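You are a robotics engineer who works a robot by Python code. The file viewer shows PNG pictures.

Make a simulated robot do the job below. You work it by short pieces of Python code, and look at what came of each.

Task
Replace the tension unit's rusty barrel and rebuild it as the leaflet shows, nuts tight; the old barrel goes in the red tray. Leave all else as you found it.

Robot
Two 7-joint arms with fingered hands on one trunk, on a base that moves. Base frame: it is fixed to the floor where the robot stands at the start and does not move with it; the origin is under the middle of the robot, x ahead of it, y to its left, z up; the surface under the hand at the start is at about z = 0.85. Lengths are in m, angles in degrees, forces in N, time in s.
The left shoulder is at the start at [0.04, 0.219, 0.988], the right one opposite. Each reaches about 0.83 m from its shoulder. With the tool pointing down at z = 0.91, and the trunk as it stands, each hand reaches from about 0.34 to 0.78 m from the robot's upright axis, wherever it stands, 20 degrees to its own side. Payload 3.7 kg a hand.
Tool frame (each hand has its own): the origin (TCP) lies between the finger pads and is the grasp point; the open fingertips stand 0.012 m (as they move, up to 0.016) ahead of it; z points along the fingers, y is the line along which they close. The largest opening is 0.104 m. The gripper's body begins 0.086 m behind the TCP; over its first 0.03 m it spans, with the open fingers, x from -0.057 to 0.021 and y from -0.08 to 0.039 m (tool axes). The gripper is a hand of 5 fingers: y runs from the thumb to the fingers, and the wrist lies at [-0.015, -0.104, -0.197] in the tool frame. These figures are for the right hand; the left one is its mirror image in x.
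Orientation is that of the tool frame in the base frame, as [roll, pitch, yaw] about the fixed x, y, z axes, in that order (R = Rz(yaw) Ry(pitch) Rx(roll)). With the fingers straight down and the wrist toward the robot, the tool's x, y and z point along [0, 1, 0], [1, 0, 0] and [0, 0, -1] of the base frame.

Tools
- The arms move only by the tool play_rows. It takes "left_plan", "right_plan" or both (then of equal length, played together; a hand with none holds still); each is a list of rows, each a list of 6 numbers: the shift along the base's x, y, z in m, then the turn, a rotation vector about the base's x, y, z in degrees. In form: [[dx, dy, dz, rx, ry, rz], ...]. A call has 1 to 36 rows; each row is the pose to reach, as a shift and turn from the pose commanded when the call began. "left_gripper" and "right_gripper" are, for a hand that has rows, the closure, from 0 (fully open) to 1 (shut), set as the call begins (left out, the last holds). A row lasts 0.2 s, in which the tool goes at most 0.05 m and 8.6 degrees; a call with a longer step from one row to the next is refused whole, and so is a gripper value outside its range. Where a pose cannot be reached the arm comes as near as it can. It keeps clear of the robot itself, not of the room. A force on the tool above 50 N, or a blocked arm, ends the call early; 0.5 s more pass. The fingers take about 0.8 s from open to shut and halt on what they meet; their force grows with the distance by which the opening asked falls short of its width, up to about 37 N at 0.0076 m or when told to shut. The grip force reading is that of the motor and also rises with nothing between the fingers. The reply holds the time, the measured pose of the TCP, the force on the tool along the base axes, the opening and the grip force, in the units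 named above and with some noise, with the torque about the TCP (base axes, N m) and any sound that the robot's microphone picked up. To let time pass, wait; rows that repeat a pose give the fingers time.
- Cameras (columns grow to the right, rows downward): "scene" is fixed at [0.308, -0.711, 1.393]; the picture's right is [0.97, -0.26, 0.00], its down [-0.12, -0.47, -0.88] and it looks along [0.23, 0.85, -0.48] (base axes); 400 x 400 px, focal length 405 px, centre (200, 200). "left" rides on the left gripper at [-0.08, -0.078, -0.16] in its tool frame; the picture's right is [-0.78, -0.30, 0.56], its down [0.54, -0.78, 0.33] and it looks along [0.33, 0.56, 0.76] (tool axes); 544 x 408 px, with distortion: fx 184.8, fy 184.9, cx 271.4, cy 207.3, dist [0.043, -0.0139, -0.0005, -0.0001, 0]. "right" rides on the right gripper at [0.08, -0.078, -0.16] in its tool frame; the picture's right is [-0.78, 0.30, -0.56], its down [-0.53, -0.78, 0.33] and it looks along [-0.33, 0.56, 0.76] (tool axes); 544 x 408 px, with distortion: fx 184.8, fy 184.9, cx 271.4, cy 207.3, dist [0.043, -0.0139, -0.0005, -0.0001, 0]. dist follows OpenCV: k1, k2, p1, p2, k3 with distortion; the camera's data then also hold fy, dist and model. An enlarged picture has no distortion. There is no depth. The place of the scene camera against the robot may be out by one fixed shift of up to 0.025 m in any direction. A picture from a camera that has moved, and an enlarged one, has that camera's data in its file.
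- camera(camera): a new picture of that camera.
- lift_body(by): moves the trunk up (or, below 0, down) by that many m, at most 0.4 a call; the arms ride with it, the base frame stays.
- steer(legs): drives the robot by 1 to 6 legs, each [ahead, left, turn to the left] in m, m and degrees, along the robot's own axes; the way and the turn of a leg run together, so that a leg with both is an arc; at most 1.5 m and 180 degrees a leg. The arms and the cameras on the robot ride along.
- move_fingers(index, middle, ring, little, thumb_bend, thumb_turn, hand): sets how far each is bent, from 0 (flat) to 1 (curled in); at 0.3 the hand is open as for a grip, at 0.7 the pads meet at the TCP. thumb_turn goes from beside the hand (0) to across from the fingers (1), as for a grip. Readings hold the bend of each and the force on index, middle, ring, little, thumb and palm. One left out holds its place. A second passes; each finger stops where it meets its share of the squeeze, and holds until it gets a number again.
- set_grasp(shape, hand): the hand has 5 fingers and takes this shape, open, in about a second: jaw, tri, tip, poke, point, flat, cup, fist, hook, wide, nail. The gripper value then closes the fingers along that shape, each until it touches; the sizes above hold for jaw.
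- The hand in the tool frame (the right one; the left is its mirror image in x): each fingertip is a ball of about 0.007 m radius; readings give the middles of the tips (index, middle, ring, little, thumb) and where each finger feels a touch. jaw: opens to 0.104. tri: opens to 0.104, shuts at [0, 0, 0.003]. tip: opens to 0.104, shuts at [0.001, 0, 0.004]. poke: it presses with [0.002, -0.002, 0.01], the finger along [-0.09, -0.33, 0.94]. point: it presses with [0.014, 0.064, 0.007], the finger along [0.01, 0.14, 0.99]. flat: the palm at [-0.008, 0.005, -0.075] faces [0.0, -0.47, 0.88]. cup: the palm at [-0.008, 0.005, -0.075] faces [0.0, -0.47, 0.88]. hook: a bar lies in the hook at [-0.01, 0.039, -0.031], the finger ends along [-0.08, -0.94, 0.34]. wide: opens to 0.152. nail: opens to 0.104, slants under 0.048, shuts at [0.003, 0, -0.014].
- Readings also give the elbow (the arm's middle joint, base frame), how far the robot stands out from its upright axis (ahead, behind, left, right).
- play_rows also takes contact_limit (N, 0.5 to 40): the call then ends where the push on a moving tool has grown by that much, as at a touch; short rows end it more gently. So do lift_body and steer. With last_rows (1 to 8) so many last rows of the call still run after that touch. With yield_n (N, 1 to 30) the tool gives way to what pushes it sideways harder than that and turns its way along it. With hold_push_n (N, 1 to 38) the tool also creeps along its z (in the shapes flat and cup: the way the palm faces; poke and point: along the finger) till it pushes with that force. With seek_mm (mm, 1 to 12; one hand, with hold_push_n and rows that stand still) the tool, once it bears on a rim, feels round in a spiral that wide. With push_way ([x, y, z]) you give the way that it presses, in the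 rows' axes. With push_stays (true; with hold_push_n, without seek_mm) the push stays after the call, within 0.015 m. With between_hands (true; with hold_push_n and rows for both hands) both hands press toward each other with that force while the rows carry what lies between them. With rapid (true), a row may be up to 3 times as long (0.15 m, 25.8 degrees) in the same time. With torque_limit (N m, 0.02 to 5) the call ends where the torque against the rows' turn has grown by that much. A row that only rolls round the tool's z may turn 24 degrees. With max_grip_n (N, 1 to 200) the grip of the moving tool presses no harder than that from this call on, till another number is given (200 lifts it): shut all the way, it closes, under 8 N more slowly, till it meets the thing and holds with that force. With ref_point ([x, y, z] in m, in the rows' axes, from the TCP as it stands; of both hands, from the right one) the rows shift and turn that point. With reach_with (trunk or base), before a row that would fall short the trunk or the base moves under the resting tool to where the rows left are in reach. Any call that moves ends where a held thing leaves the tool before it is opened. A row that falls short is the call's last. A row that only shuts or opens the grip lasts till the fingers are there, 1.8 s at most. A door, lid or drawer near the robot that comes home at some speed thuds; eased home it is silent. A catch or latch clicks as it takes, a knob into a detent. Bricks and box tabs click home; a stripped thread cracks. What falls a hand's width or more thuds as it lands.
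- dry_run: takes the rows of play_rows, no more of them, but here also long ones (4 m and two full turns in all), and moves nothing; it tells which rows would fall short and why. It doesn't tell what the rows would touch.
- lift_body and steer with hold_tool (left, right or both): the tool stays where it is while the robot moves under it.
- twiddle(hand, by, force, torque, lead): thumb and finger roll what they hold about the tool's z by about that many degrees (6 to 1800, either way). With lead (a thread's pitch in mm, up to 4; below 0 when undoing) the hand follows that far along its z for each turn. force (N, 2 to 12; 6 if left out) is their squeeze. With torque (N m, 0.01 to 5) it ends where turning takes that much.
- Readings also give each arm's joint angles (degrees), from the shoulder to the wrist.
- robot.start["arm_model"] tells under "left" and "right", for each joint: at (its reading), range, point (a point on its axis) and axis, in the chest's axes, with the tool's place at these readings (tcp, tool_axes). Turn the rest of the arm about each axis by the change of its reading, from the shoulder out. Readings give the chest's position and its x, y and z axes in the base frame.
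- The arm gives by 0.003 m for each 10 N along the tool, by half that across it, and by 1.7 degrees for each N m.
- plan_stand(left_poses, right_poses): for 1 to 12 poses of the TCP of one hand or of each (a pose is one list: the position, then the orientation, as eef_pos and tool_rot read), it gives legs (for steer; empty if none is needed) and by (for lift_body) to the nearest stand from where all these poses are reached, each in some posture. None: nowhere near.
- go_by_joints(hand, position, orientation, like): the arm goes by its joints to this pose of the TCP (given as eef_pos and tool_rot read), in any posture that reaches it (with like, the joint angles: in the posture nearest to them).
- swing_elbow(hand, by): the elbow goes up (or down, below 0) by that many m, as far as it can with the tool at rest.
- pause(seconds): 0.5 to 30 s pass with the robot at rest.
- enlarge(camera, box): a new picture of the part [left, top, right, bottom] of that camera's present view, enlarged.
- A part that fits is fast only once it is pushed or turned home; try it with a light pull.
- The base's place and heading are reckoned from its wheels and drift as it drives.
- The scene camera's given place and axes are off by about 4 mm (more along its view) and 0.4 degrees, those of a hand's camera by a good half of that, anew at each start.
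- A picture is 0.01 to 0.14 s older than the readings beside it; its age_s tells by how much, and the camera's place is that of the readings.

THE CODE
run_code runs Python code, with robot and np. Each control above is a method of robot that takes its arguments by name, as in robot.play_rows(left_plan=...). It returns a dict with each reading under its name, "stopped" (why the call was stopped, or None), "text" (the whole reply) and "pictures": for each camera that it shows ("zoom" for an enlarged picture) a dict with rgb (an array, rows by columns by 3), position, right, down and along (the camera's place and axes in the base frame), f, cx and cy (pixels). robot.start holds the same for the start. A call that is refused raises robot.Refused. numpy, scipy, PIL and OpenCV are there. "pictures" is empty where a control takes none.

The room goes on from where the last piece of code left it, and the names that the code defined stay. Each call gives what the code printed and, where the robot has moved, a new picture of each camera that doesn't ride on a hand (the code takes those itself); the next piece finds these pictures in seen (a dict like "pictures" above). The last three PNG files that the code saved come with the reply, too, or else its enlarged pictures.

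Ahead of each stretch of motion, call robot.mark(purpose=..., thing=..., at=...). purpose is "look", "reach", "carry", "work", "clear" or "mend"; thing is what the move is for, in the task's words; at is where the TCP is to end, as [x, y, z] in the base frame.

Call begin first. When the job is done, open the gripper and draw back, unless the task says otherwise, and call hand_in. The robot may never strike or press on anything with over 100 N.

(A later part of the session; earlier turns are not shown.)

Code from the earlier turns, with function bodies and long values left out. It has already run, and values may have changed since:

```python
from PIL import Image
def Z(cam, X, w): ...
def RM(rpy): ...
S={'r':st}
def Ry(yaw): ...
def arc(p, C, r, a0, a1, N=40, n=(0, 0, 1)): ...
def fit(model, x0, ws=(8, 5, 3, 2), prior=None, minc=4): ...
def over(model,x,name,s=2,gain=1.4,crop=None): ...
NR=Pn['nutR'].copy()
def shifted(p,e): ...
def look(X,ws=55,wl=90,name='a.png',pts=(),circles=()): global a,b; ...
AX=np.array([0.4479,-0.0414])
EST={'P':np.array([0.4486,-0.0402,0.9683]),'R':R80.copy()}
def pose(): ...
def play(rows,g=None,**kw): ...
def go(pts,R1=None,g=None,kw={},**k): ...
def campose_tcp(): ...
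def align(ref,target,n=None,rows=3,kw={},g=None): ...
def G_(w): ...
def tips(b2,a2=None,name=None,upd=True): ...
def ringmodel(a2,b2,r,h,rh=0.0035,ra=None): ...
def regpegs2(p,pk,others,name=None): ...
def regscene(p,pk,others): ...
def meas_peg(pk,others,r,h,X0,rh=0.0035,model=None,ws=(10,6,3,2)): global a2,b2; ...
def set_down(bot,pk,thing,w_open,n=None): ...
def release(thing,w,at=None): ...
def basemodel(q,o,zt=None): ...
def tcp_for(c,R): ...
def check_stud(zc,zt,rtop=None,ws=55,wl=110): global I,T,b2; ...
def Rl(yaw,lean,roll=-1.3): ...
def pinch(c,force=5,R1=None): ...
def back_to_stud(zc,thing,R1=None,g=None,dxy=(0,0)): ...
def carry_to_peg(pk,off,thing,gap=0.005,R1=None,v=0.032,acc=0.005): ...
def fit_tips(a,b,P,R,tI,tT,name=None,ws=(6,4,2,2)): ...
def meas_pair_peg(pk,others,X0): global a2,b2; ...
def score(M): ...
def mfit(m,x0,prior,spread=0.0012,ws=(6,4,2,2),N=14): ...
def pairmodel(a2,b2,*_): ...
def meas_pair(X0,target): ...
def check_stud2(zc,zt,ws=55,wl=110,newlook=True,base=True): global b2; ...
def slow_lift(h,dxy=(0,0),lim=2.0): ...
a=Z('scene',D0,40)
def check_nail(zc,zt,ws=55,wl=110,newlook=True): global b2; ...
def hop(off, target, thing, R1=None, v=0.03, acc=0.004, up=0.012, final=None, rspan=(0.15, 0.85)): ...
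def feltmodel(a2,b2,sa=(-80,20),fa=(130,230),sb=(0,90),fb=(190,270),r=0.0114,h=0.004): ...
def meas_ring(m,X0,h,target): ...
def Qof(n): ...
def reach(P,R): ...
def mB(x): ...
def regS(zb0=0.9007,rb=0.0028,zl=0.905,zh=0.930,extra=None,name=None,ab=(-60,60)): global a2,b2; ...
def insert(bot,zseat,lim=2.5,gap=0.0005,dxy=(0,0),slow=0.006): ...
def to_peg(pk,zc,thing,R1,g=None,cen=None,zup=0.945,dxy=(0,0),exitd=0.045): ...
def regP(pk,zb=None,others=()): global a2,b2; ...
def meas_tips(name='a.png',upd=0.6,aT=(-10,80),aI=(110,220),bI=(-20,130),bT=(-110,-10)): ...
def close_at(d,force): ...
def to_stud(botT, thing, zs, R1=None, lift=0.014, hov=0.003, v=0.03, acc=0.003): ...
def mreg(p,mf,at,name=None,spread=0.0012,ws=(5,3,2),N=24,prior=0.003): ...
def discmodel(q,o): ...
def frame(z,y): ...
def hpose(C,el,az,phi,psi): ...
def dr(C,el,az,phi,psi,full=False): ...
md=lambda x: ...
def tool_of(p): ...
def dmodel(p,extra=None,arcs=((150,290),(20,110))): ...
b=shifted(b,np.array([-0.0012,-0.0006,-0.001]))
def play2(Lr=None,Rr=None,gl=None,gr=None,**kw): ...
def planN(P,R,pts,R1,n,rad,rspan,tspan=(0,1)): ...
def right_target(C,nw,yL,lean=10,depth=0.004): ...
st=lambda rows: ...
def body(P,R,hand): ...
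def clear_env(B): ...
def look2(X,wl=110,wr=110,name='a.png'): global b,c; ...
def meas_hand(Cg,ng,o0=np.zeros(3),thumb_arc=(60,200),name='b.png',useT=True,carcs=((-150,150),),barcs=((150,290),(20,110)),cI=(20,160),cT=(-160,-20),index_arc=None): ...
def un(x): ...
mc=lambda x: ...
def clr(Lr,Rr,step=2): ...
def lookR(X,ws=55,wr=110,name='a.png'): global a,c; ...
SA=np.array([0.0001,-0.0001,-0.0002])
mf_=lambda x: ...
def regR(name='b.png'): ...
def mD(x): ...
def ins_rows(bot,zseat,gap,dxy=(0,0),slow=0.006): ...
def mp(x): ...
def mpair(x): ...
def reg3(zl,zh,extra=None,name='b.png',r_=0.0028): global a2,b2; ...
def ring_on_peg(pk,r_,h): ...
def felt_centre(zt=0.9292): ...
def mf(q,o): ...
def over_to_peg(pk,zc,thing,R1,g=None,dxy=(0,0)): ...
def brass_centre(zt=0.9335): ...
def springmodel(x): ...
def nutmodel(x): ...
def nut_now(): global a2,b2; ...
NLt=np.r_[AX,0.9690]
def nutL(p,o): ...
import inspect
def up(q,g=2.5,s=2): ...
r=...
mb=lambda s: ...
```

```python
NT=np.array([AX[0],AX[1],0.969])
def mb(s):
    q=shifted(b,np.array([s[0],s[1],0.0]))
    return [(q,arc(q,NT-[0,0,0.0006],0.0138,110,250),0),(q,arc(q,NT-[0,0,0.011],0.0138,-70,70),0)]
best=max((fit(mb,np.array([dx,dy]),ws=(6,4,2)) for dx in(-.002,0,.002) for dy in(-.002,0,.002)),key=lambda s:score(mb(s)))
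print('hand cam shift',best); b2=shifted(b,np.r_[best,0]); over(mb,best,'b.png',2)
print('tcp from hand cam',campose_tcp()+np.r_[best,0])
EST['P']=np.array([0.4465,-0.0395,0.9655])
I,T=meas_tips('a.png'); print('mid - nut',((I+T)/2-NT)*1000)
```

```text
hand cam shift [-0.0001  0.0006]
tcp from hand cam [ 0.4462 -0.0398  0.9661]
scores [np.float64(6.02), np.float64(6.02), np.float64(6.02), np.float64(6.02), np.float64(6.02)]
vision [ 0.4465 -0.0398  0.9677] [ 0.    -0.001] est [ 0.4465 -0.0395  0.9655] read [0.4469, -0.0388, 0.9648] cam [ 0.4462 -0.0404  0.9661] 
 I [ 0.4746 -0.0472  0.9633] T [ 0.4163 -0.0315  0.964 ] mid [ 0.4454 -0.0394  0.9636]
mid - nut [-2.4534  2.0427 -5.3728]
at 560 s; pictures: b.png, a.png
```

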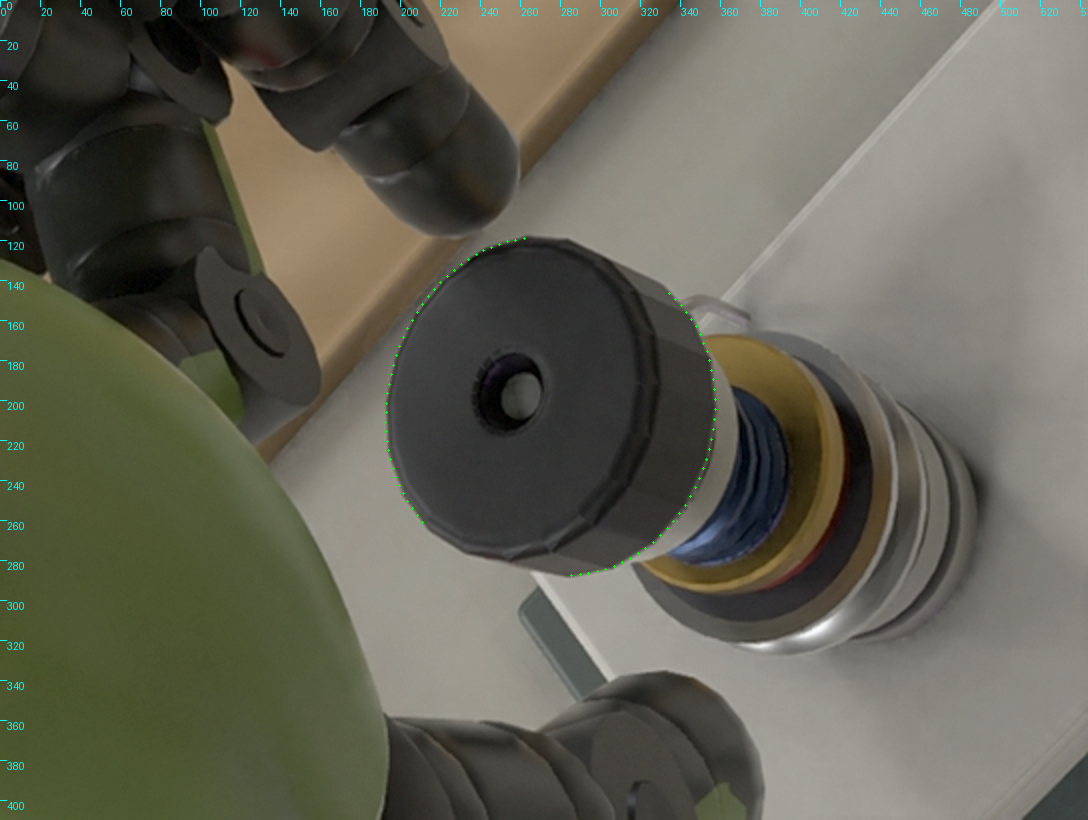

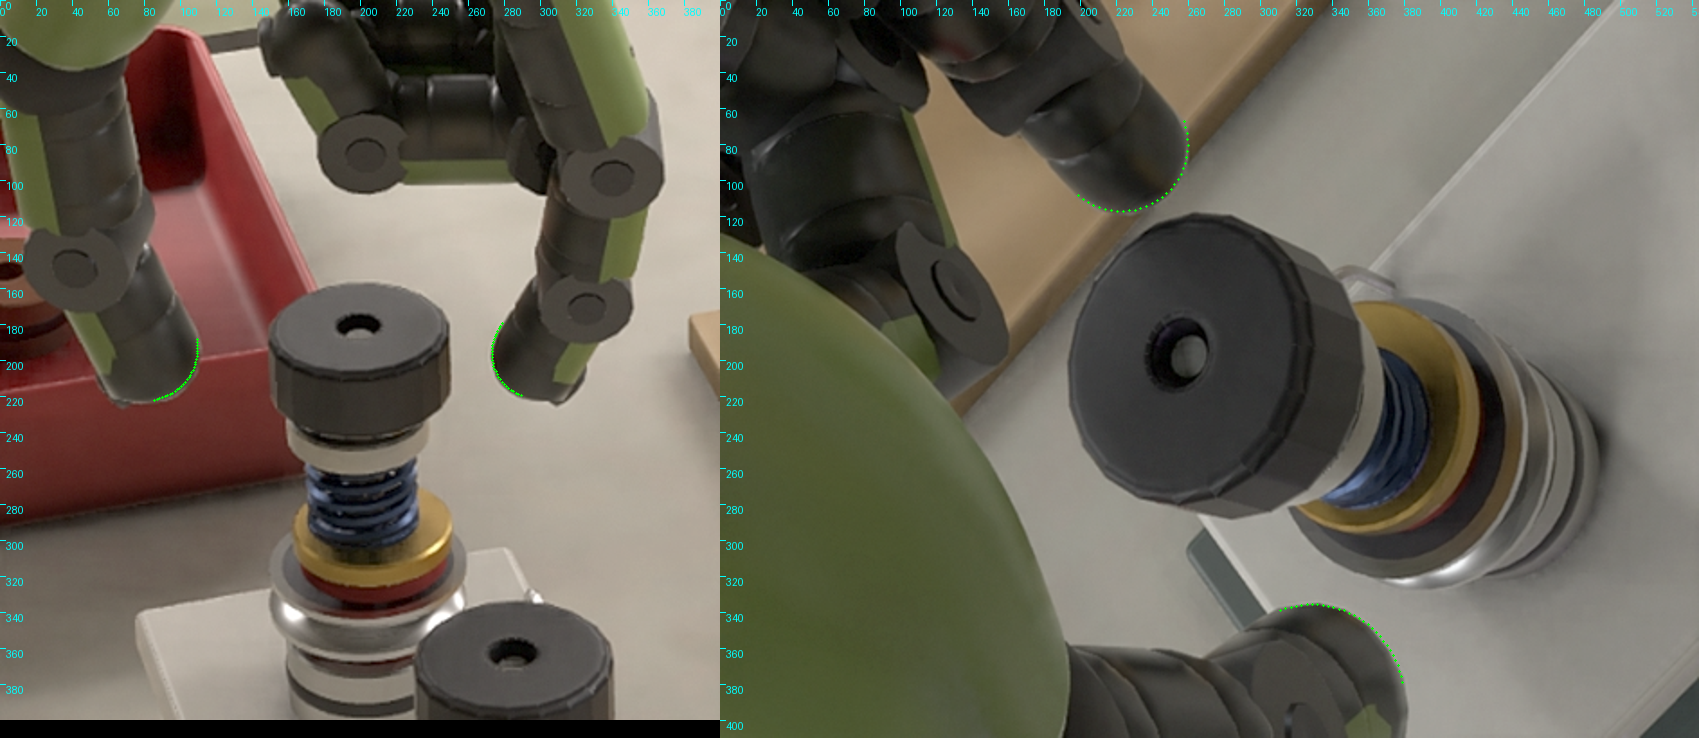

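```python
robot.mark(purpose='work',thing='nut',at=[float(AX[0]),float(AX[1]),0.9665])
X=np.array([AX[0],AX[1],0.964]); PZ=[Z('scene',X,24)]
r=close_at([0.0016,-0.0018,0.0],30); print(r['left_mean force'],r['left_wrist_torque'])
PZ.append(Z('scene',X,24))
if np.linalg.norm(r['left_mean force'])<8:
    for i in range(4):
        r=play([[0,0,0,0,0,-2.0],[0,0,0,0,0,-4.0],[0,0,0,0,0,-6.0]]); print(' torque',r['left_wrist_torque'])
        PZ.append(Z('scene',X,24))
        if r['stopped'] or r['left_wrist_torque'][2]>0.33 or np.linalg.norm(r['left_force'])>10 or abs(r['left_fingertips'][4][0])>0.004: break
Sx=Image.new('RGB',(1800,1200))
for i,q in enumerate(PZ): Sx.paste(up(q,s=1.5),((i%3)*600,(i//3)*600))
Sx.save('a.png')
```

```text
t 561.7 stop None pos [0.4482, -0.0423, 0.9655] [180.0, -0.1, 74.7] F [0.3, 0.6, 0.1] open 0.0259 ff 30.3 [13.7, 0.0, 0.1, 0.0, 13.9, 0.0] 
  tips [-0.0017, 0.0174, 0.0035] [0.0078, -0.0043, -0.0488] [0.0, -0.0186, 0.0022] {'left_touch': [[-0.001, 0.0132, 0.0035], None, None, None, [-0.0013, -0.0137, 0.0016]]}
[0.08, -0.18, 0.01] [-0.01, -0.06, 0.0]
t 562.7 stop None pos [0.4481, -0.0423, 0.9655] [-180.0, -0.2, 69.0] F [-0.7, 2.0, -0.6] open 0.0216 ff 30.3 [26.7, 0.0, 0.0, 0.1, 27.5, 0.0] 
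  tips [-0.0008, 0.0165, 0.0029] [0.0077, -0.0034, -0.0571] [-0.0017, -0.0182, 0.0014] {'left_touch': [[-0.0004, 0.0126, 0.0018], None, None, None, [-0.0023, -0.0129, 0.0019]]}
 torque [0.0, -0.04, 0.02]
t 563.7 stop None pos [0.4487, -0.0414, 0.9658] [-179.9, 0.1, 63.2] F [-1.2, 2.3, 0.2] open 0.0208 ff 30.1 [26.1, 0.1, 0.0, 0.1, 27.9, 0.1] 
  tips [0.0005, 0.0165, 0.0031] [0.008, -0.0022, -0.0593] [-0.0047, -0.0184, 0.0029] {'left_touch': [[-0.0004, 0.0127, 0.0024], None, None, None, [-0.0027, -0.0129, 0.0021]]}
 torque [-0.02, -0.01, 0.06]
at 564 s; pictures: scene, a.png
```

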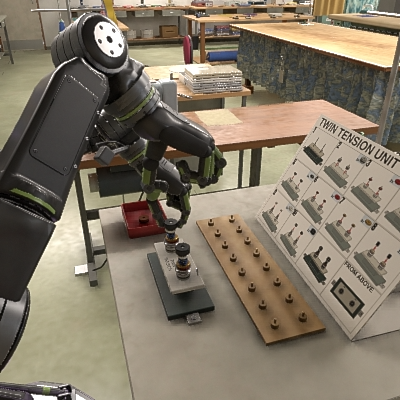

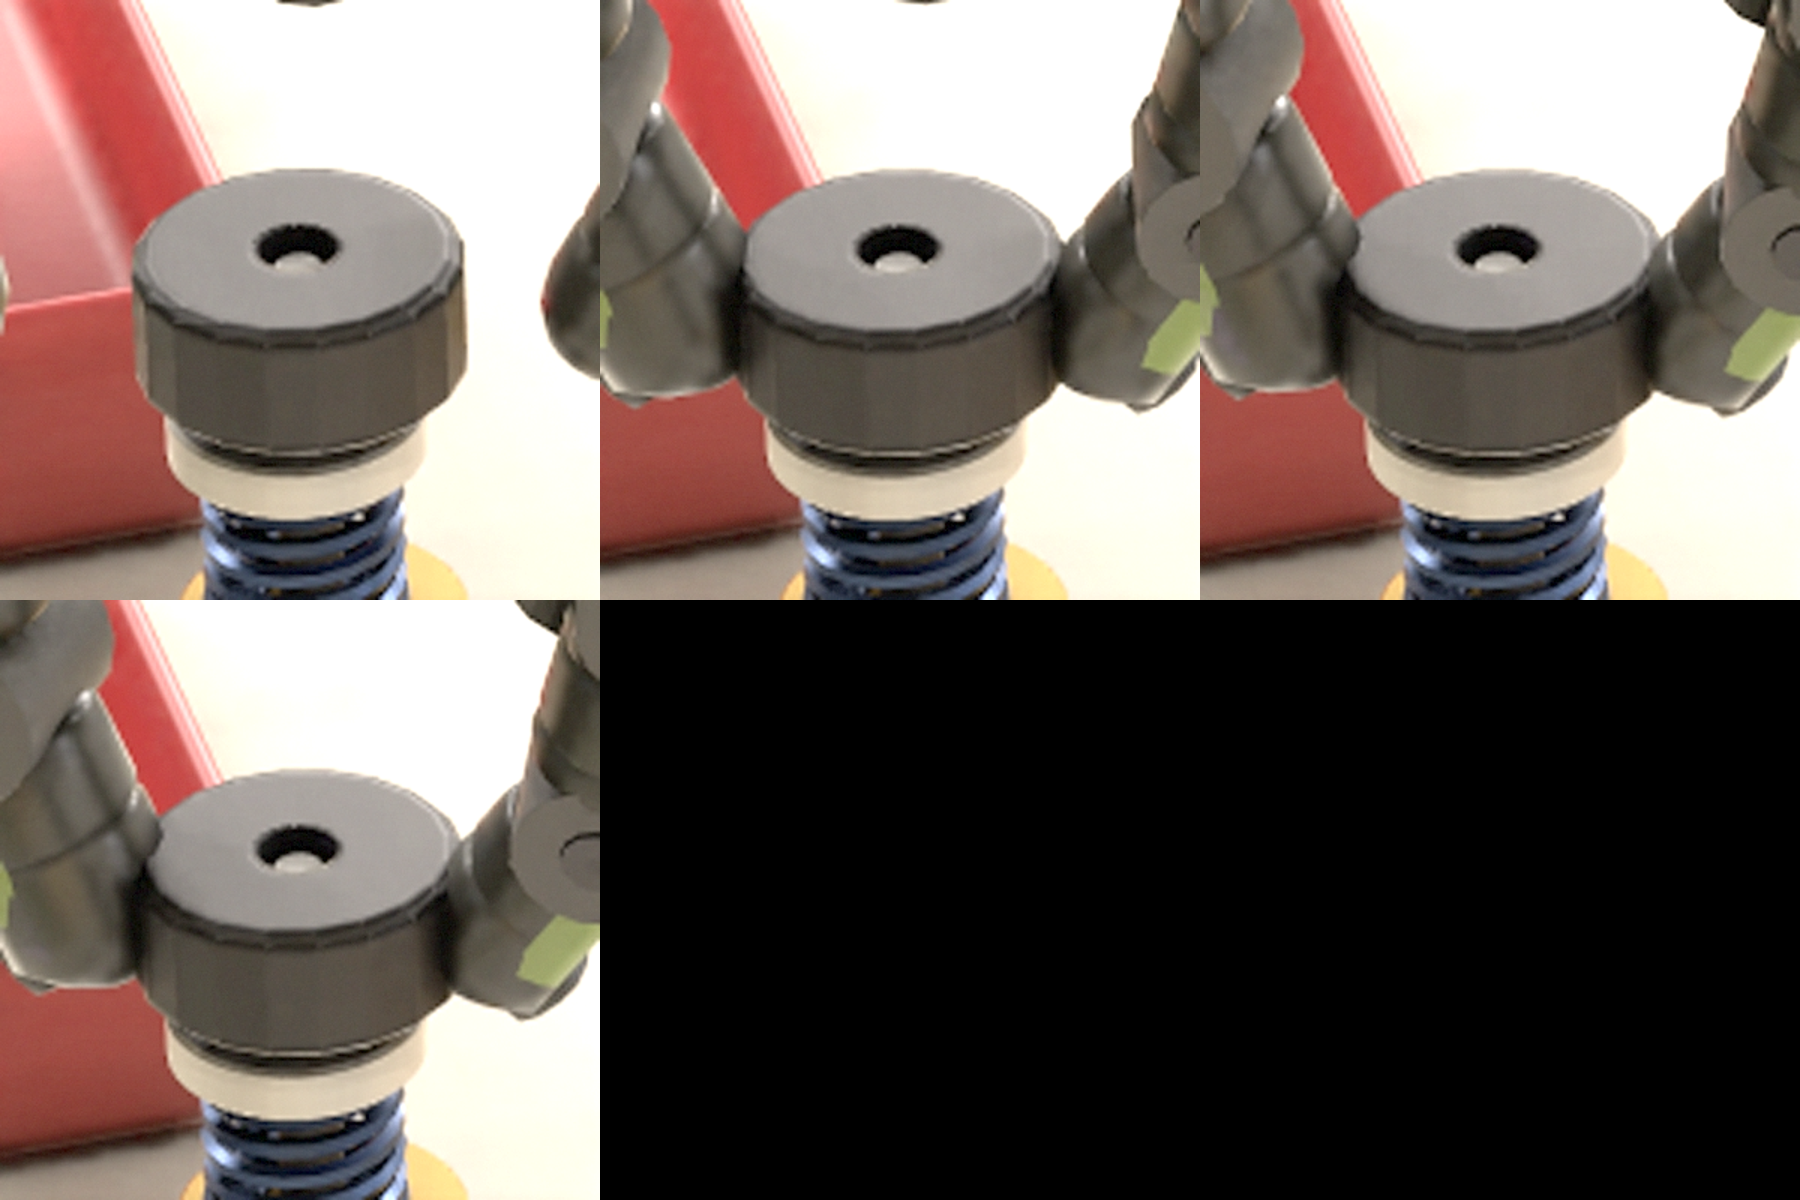

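```python
robot.mark(purpose='work',thing='nut',at=[float(AX[0]),float(AX[1]),0.9665])
PZ=[PZ[-1]]
for st in (16,9,7,6):
    r=play([[0,0,0,0,0,-st*k/4] for k in (1,2,3,4)]); print(' torque',r['left_wrist_torque'])
    PZ.append(Z('scene',X,24))
    if r['stopped'] or r['left_wrist_torque'][2]>0.31 or np.linalg.norm(r['left_force'])>7 or r['left_fingertips'][4][0]>0.0005 or r['left_fingertips'][4][1]>-0.016: break
Sx=Image.new('RGB',(1800,1200))
for i,q in enumerate(PZ): Sx.paste(up(q,s=1.5),((i%3)*600,(i//3)*600))
Sx.paste(up(Z('left',X,70),s=1.1),(1200,600))
Sx.save('a.png')
```

```text
t 565.0 stop None pos [0.449, -0.041, 0.9668] [179.8, -0.2, 47.3] F [0.9, 3.2, 0.5] open 0.0208 ff 29.9 [28.1, 0.1, 0.0, 0.0, 28.4, 0.1] 
  tips [0.0005, 0.0165, 0.0031] [0.008, -0.0022, -0.0593] [-0.0073, -0.0175, 0.0018] {'left_touch': [[-0.0006, 0.0147, 0.0028], None, None, None, [-0.0048, -0.0134, 0.0023]]}
 torque [-0.01, -0.05, 0.29]
t 566.3 stop None pos [0.4489, -0.0415, 0.9668] [179.9, -0.3, 38.5] F [-1.0, 2.5, 0.1] open 0.021 ff 30.4 [29.6, 0.0, 0.0, 0.0, 31.6, 0.0] 
  tips [0.0005, 0.0165, 0.0031] [0.008, -0.0022, -0.0593] [-0.006, -0.0164, 0.0025] {'left_touch': [[-0.0011, 0.0137, 0.0036], None, None, None, [-0.0043, -0.0127, 0.0017]]}
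 torque [0.0, -0.04, 0.37]
at 566 s; pictures: scene, a.png
```

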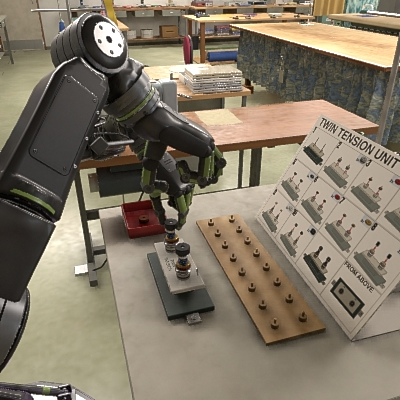

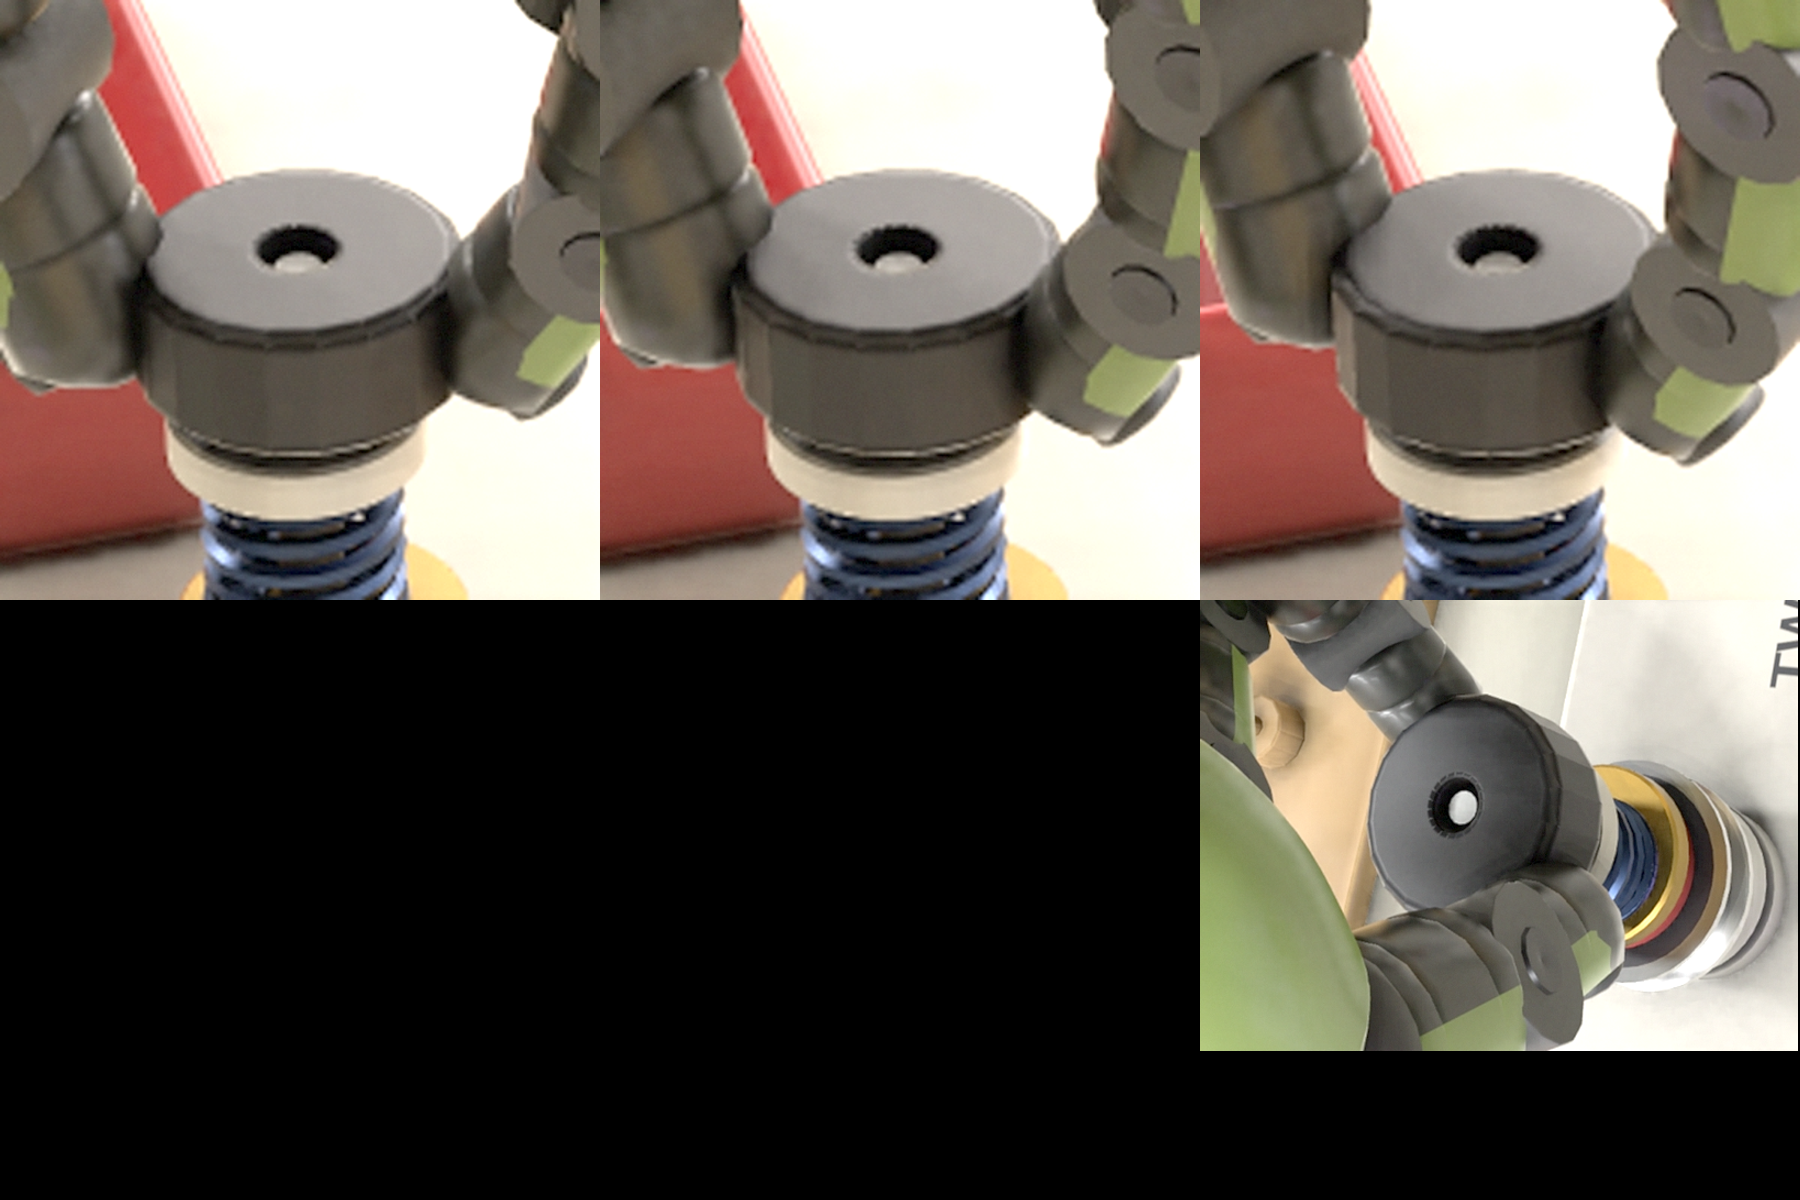

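```python
robot.mark(purpose='work',thing='nut',at=[float(AX[0]),float(AX[1]),0.968])
r=play([[0,0,0.0008,0,0,1.0],[0,0,0.0018,0,0,2.0],[0,0,0.0018,0,0,2.0],[0,0,0.0018,0,0,2.0]]); print(r['left_mean force'],r['left_wrist_torque'])
nut_now()
```

```text
t 567.2 stop None pos [0.4496, -0.0418, 0.9666] [180.0, 0.0, 40.3] F [-2.5, 1.2, -0.5] open 0.0208 ff 29.9 [29.6, 0.0, 0.1, 0.1, 32.2, 0.0] 
  tips [0.0005, 0.0165, 0.0031] [0.008, -0.0022, -0.0593] [-0.0024, -0.0172, 0.0019] {'left_touch': [[-0.0002, 0.0136, 0.0026], None, None, None, [-0.0013, -0.0124, 0.0021]]}
[-2.35, 1.18, -1.5] [-0.04, -0.05, 0.38]
nut top z 0.9689 dx -0.07 mm
at 567 s; pictures: scene, c.png, a.png
```

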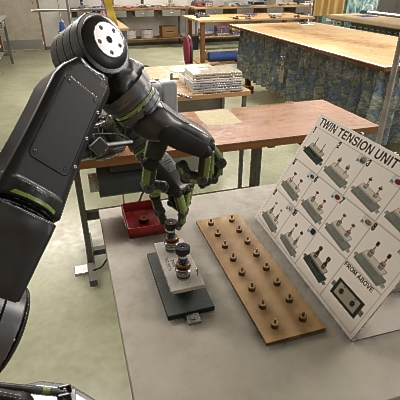

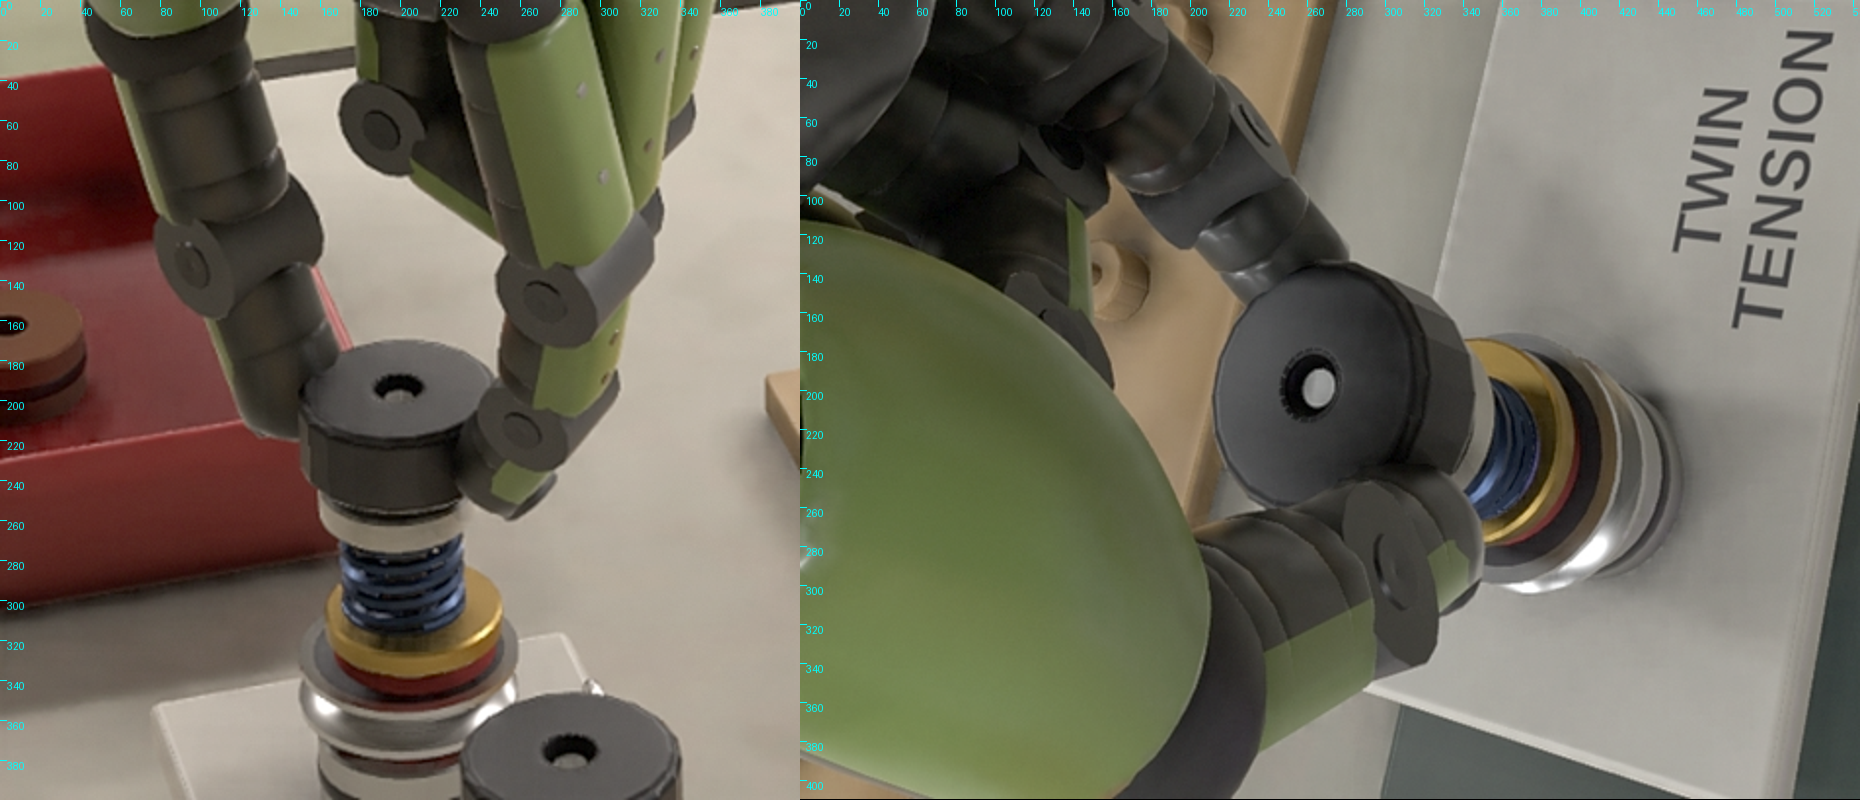

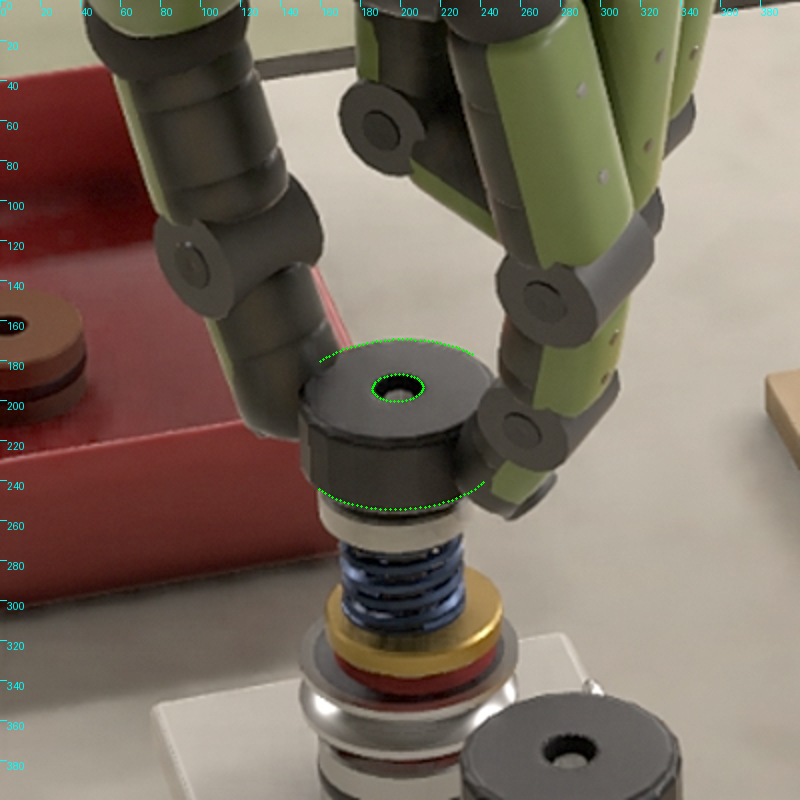

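```python
END=np.array([0.44,0.22,1.12])
robot.mark(purpose='clear',thing='nut',at=list(map(float,END)))
r=play([[0,0,0,0,0,0]],g=G_(0.06))
if max(r['left_finger forces'])<1.5:
    P,R=pose()
    r=go([P+[0,0,0.075],END],Ry(90),0.0,v=0.045,rad=0.035,rspan=(0.2,1))
print(r['text'][:700])
```

```text
t 568.7 stop None pos [0.4502, -0.0427, 0.9676] [179.9, -0.1, 40.0] F [0.8, -0.3, 0.2] open 0.0595 ff 0.0 [0.1, 0.0, 0.1, 0.1, 0.0, 0.1] 
  tips [-0.0001, 0.0374, 0.0044] [0.0077, -0.004, -0.0476] [0.0002, -0.0395, 0.0032] {}
t 573.0 stop None pos [0.44, 0.2211, 1.119] [180.0, 0.0, 89.6] F [-0.4, 0.4, -0.6] open 0.0971 ff 0.1 [0.0, 0.0, 0.0, 0.0, 0.0, 0.0] 
  tips [0.0006, 0.0583, 0.002] [0.0088, -0.0038, -0.0465] [0.0004, -0.0605, 0.002] {}
time: 573.0
left_eef_pos: [0.44, 0.2211, 1.119]
left_tool_rot: [180.0, 0.0, 89.6]
left_force: [-0.4, 0.4, -0.6]
left_wrist_torque: [0.01, 0.01, -0.04]
left_opening: 0.0971
left_finger_force: 0.1
left_shape: tip
left_bend: [0.31, 0.93, 0.95, 0.96, 0.33, 0.98]
left_finger forces: [0.0, 0.0, 0.0, 0.0, 0.0, 0.0]
left_fingertips: [[0.0006, 0.0583, 0.002], [0.0088, -0.0038, -0.0465], [0.025, -0.0063, -0.0564], [0.0361, -0.0085, -0.0612], [0.0004, -0.0605, 0.002]]
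left_joint angles: [127.6, 46.2, -74.9, 94.8, 91.8, -105.3, 48.6]
left_elbow: [0.2233, 0.4343, 1.1345]
right_eef_pos: [0.4355, -0.2252, 1.1275]
right_tool_rot: [-179.7, 0.0, 89.8]
right_force: [-0.3, -0.1, 1.4]
right_wrist_torque: [-0.02,
at 573 s; pictures: scene
```

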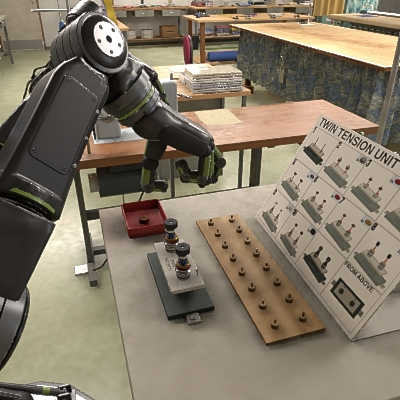

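```python
u=robot.enlarge(camera='scene',box=[145,212,215,292])['pictures']['zoom']
t=robot.enlarge(camera='scene',box=[112,188,178,248])['pictures']['zoom']
lf=robot.enlarge(camera='scene',box=[250,115,400,345])['pictures']['zoom']
now=robot.camera(camera='scene')['pictures']['scene']['rgb']; st=robot.start['pictures']['scene']['rgb']
def rs_(im,h): I=Image.fromarray(im); return I.resize((int(I.width*h/I.height),h),Image.BICUBIC)
A=[rs_(u['rgb'],900),rs_(t['rgb'],900)]
Sx=Image.new('RGB',(sum(i.width for i in A),900)); o=0
for i in A: Sx.paste(i,(o,0)); o+=i.width
Sx.save('a.png')
Sx=Image.new('RGB',(1800,900)); Sx.paste(rs_(st[100:,90:390].copy(),900),(0,0)); Sx.paste(rs_(now[100:,90:390].copy(),900),(900,0)); Sx.save('b.png')
ims=[]
for X_ in (np.array([AX[0],AX[1],0.935]),np.array([NR[0],NR[1],0.935])):
    ims.append(rs_(Z('right',X_,110)['rgb'],600))
Sx=Image.new('RGB',(sum(i.width for i in ims),600)); o=0
for i in ims: Sx.paste(i,(o,0)); o+=i.width
Sx.save('c.png')
```

```text
at 576 s; pictures: a.png, b.png, c.png
```

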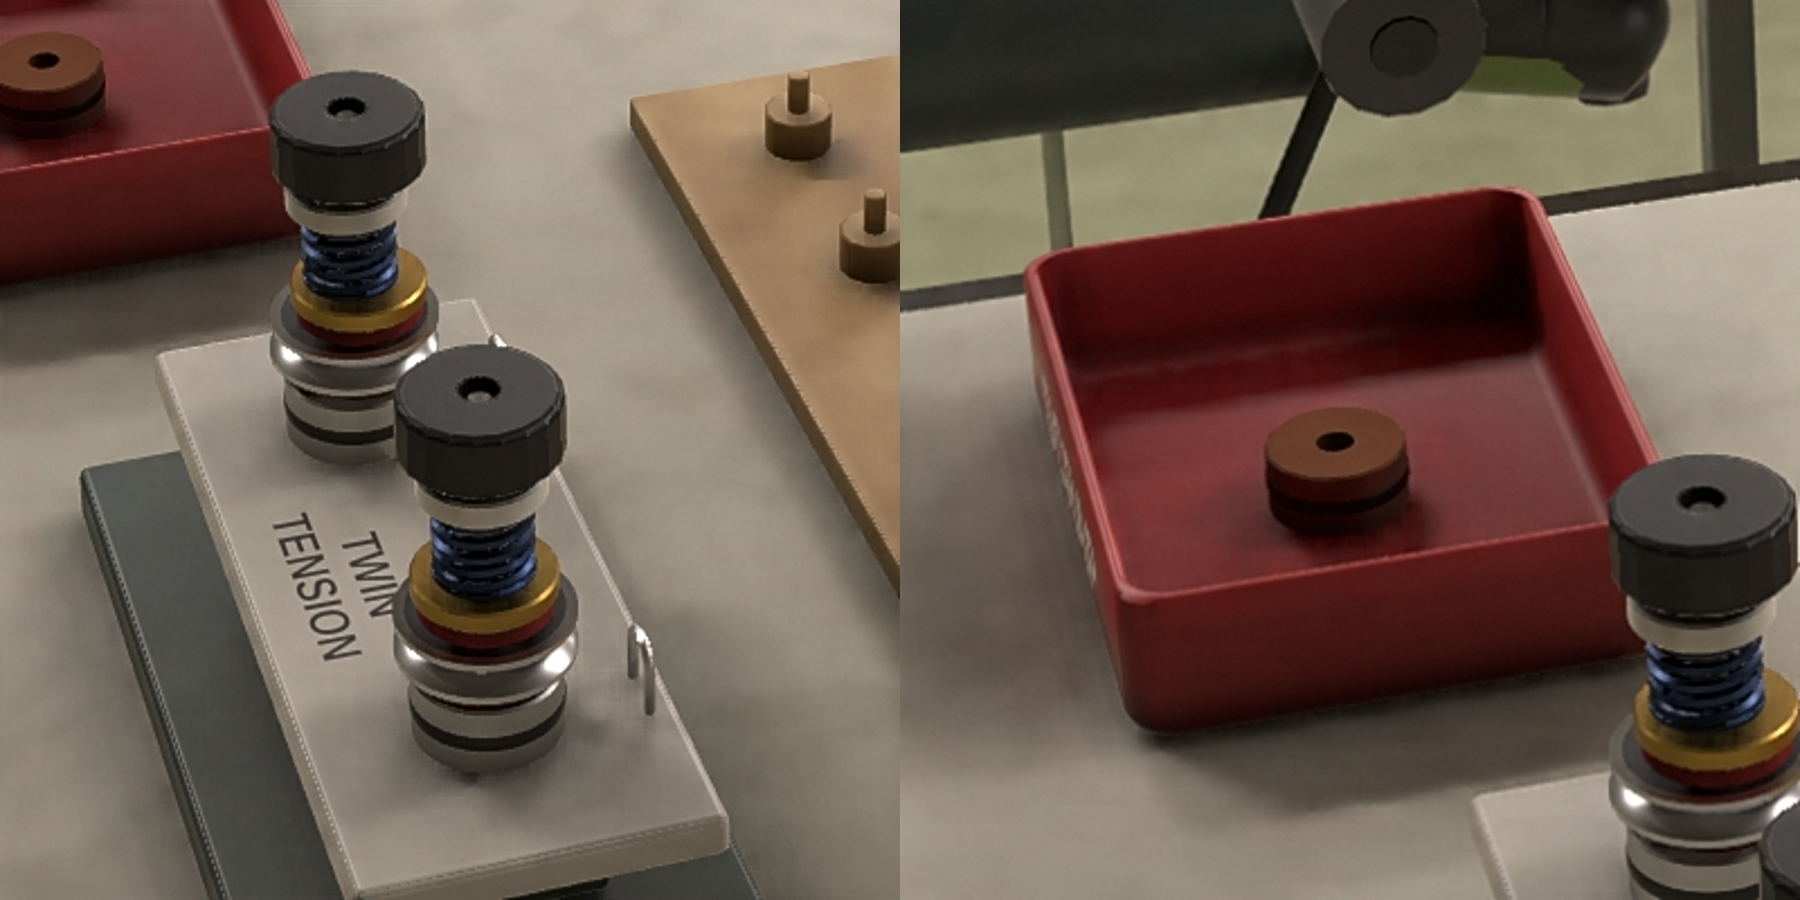

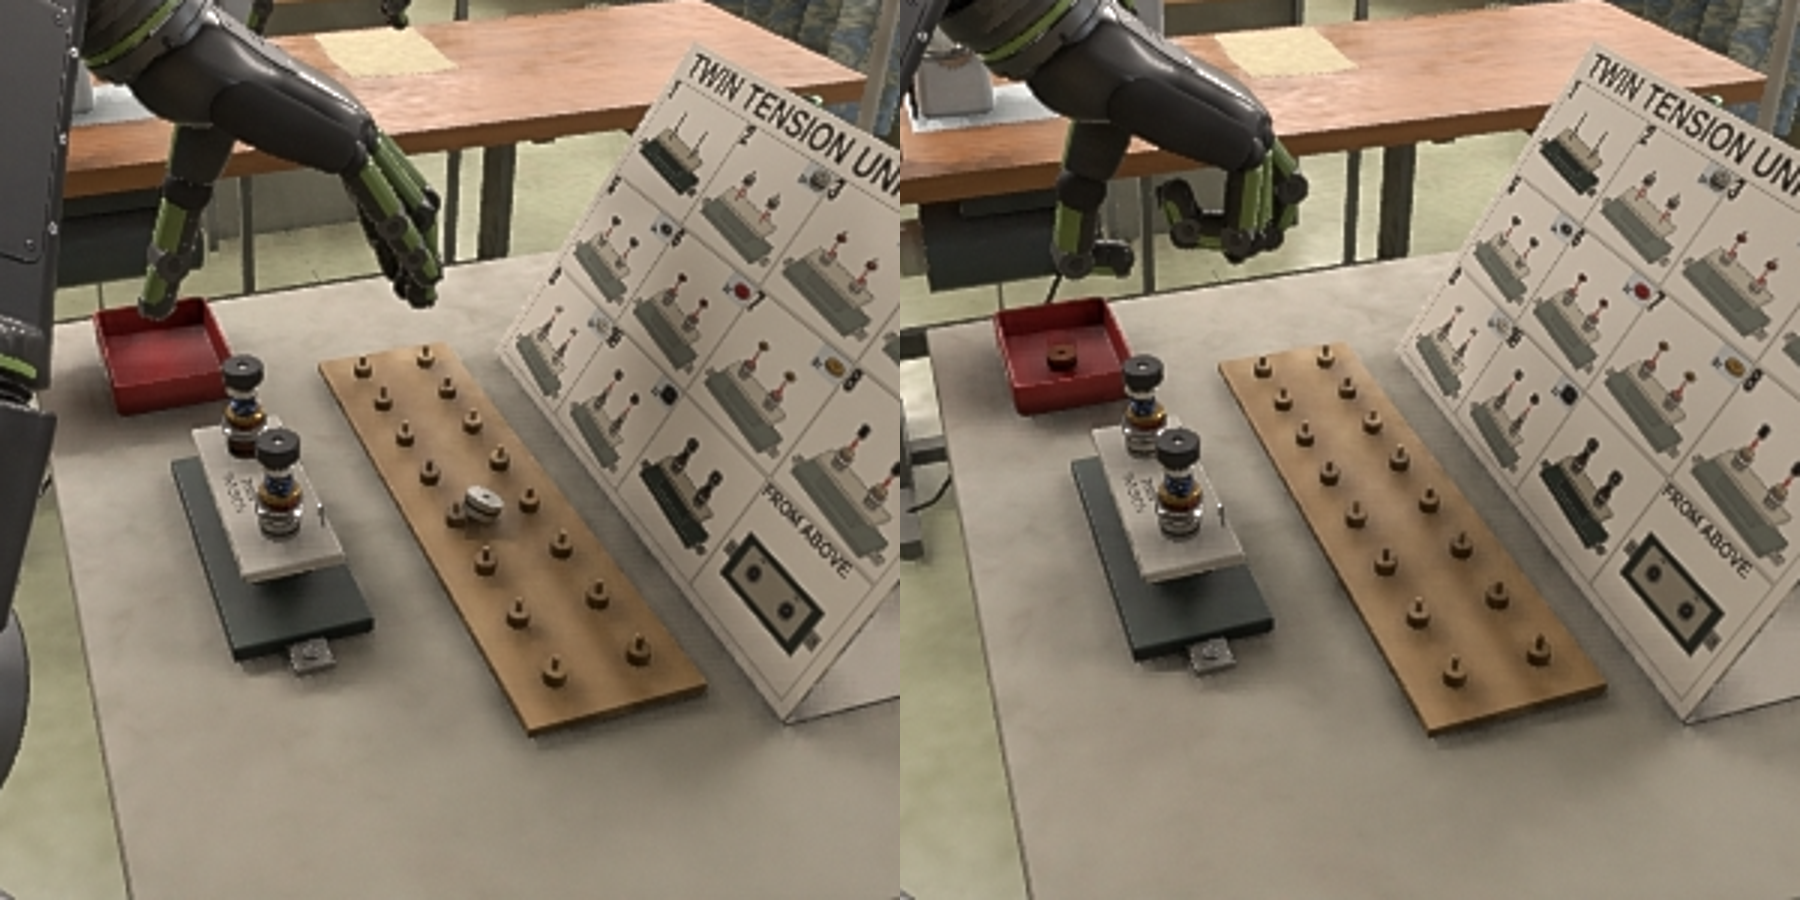

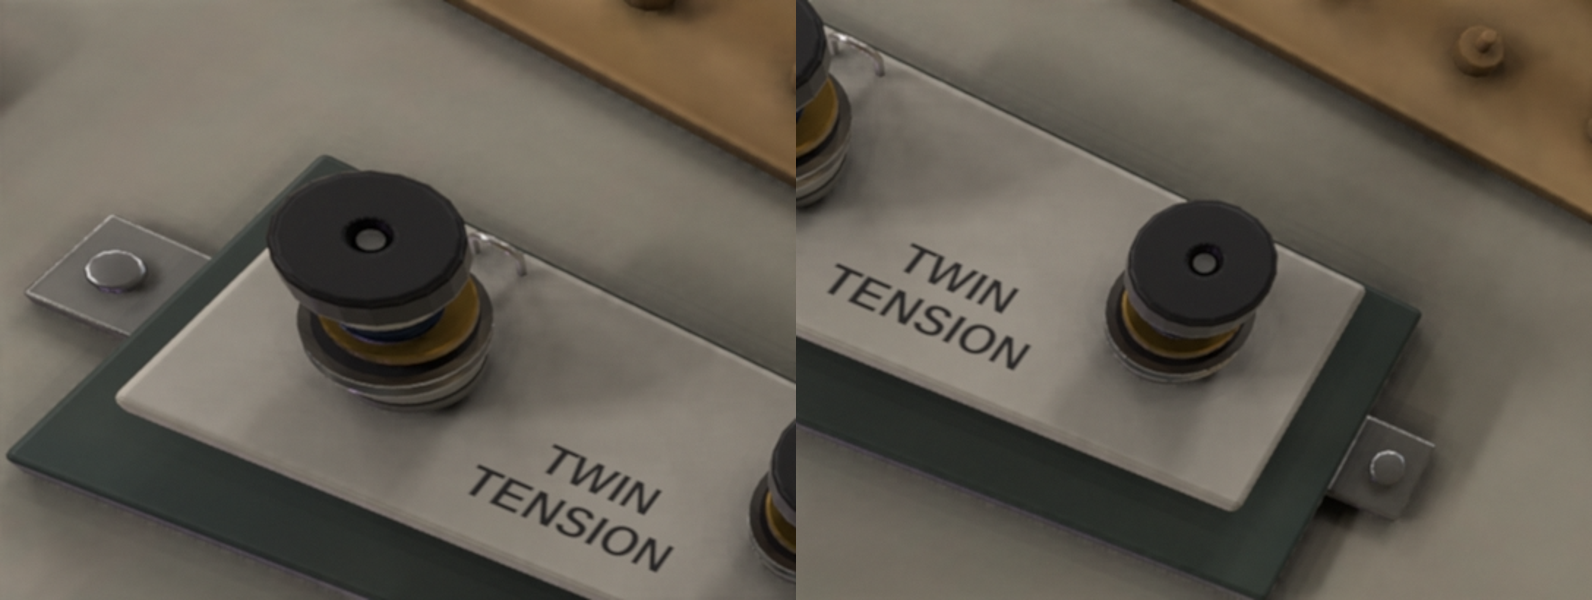

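```python
robot.mark(purpose='clear',thing='tension unit',at=[0.436,-0.226,1.127])
r=robot.play_rows(right_plan=[[0,0,0,0,0,0]],right_gripper=0.0)
print(r['stopped'],r['right_opening'],r['left_opening'],r['right_force'])
```

```text
None 0.0989 0.0971 [-0.2, 0.2, -0.2]
at 582 s; pictures: scene
```

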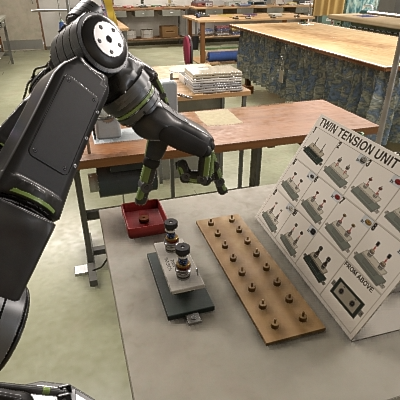

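Request:
hand_in()

```text
Handed in.
```

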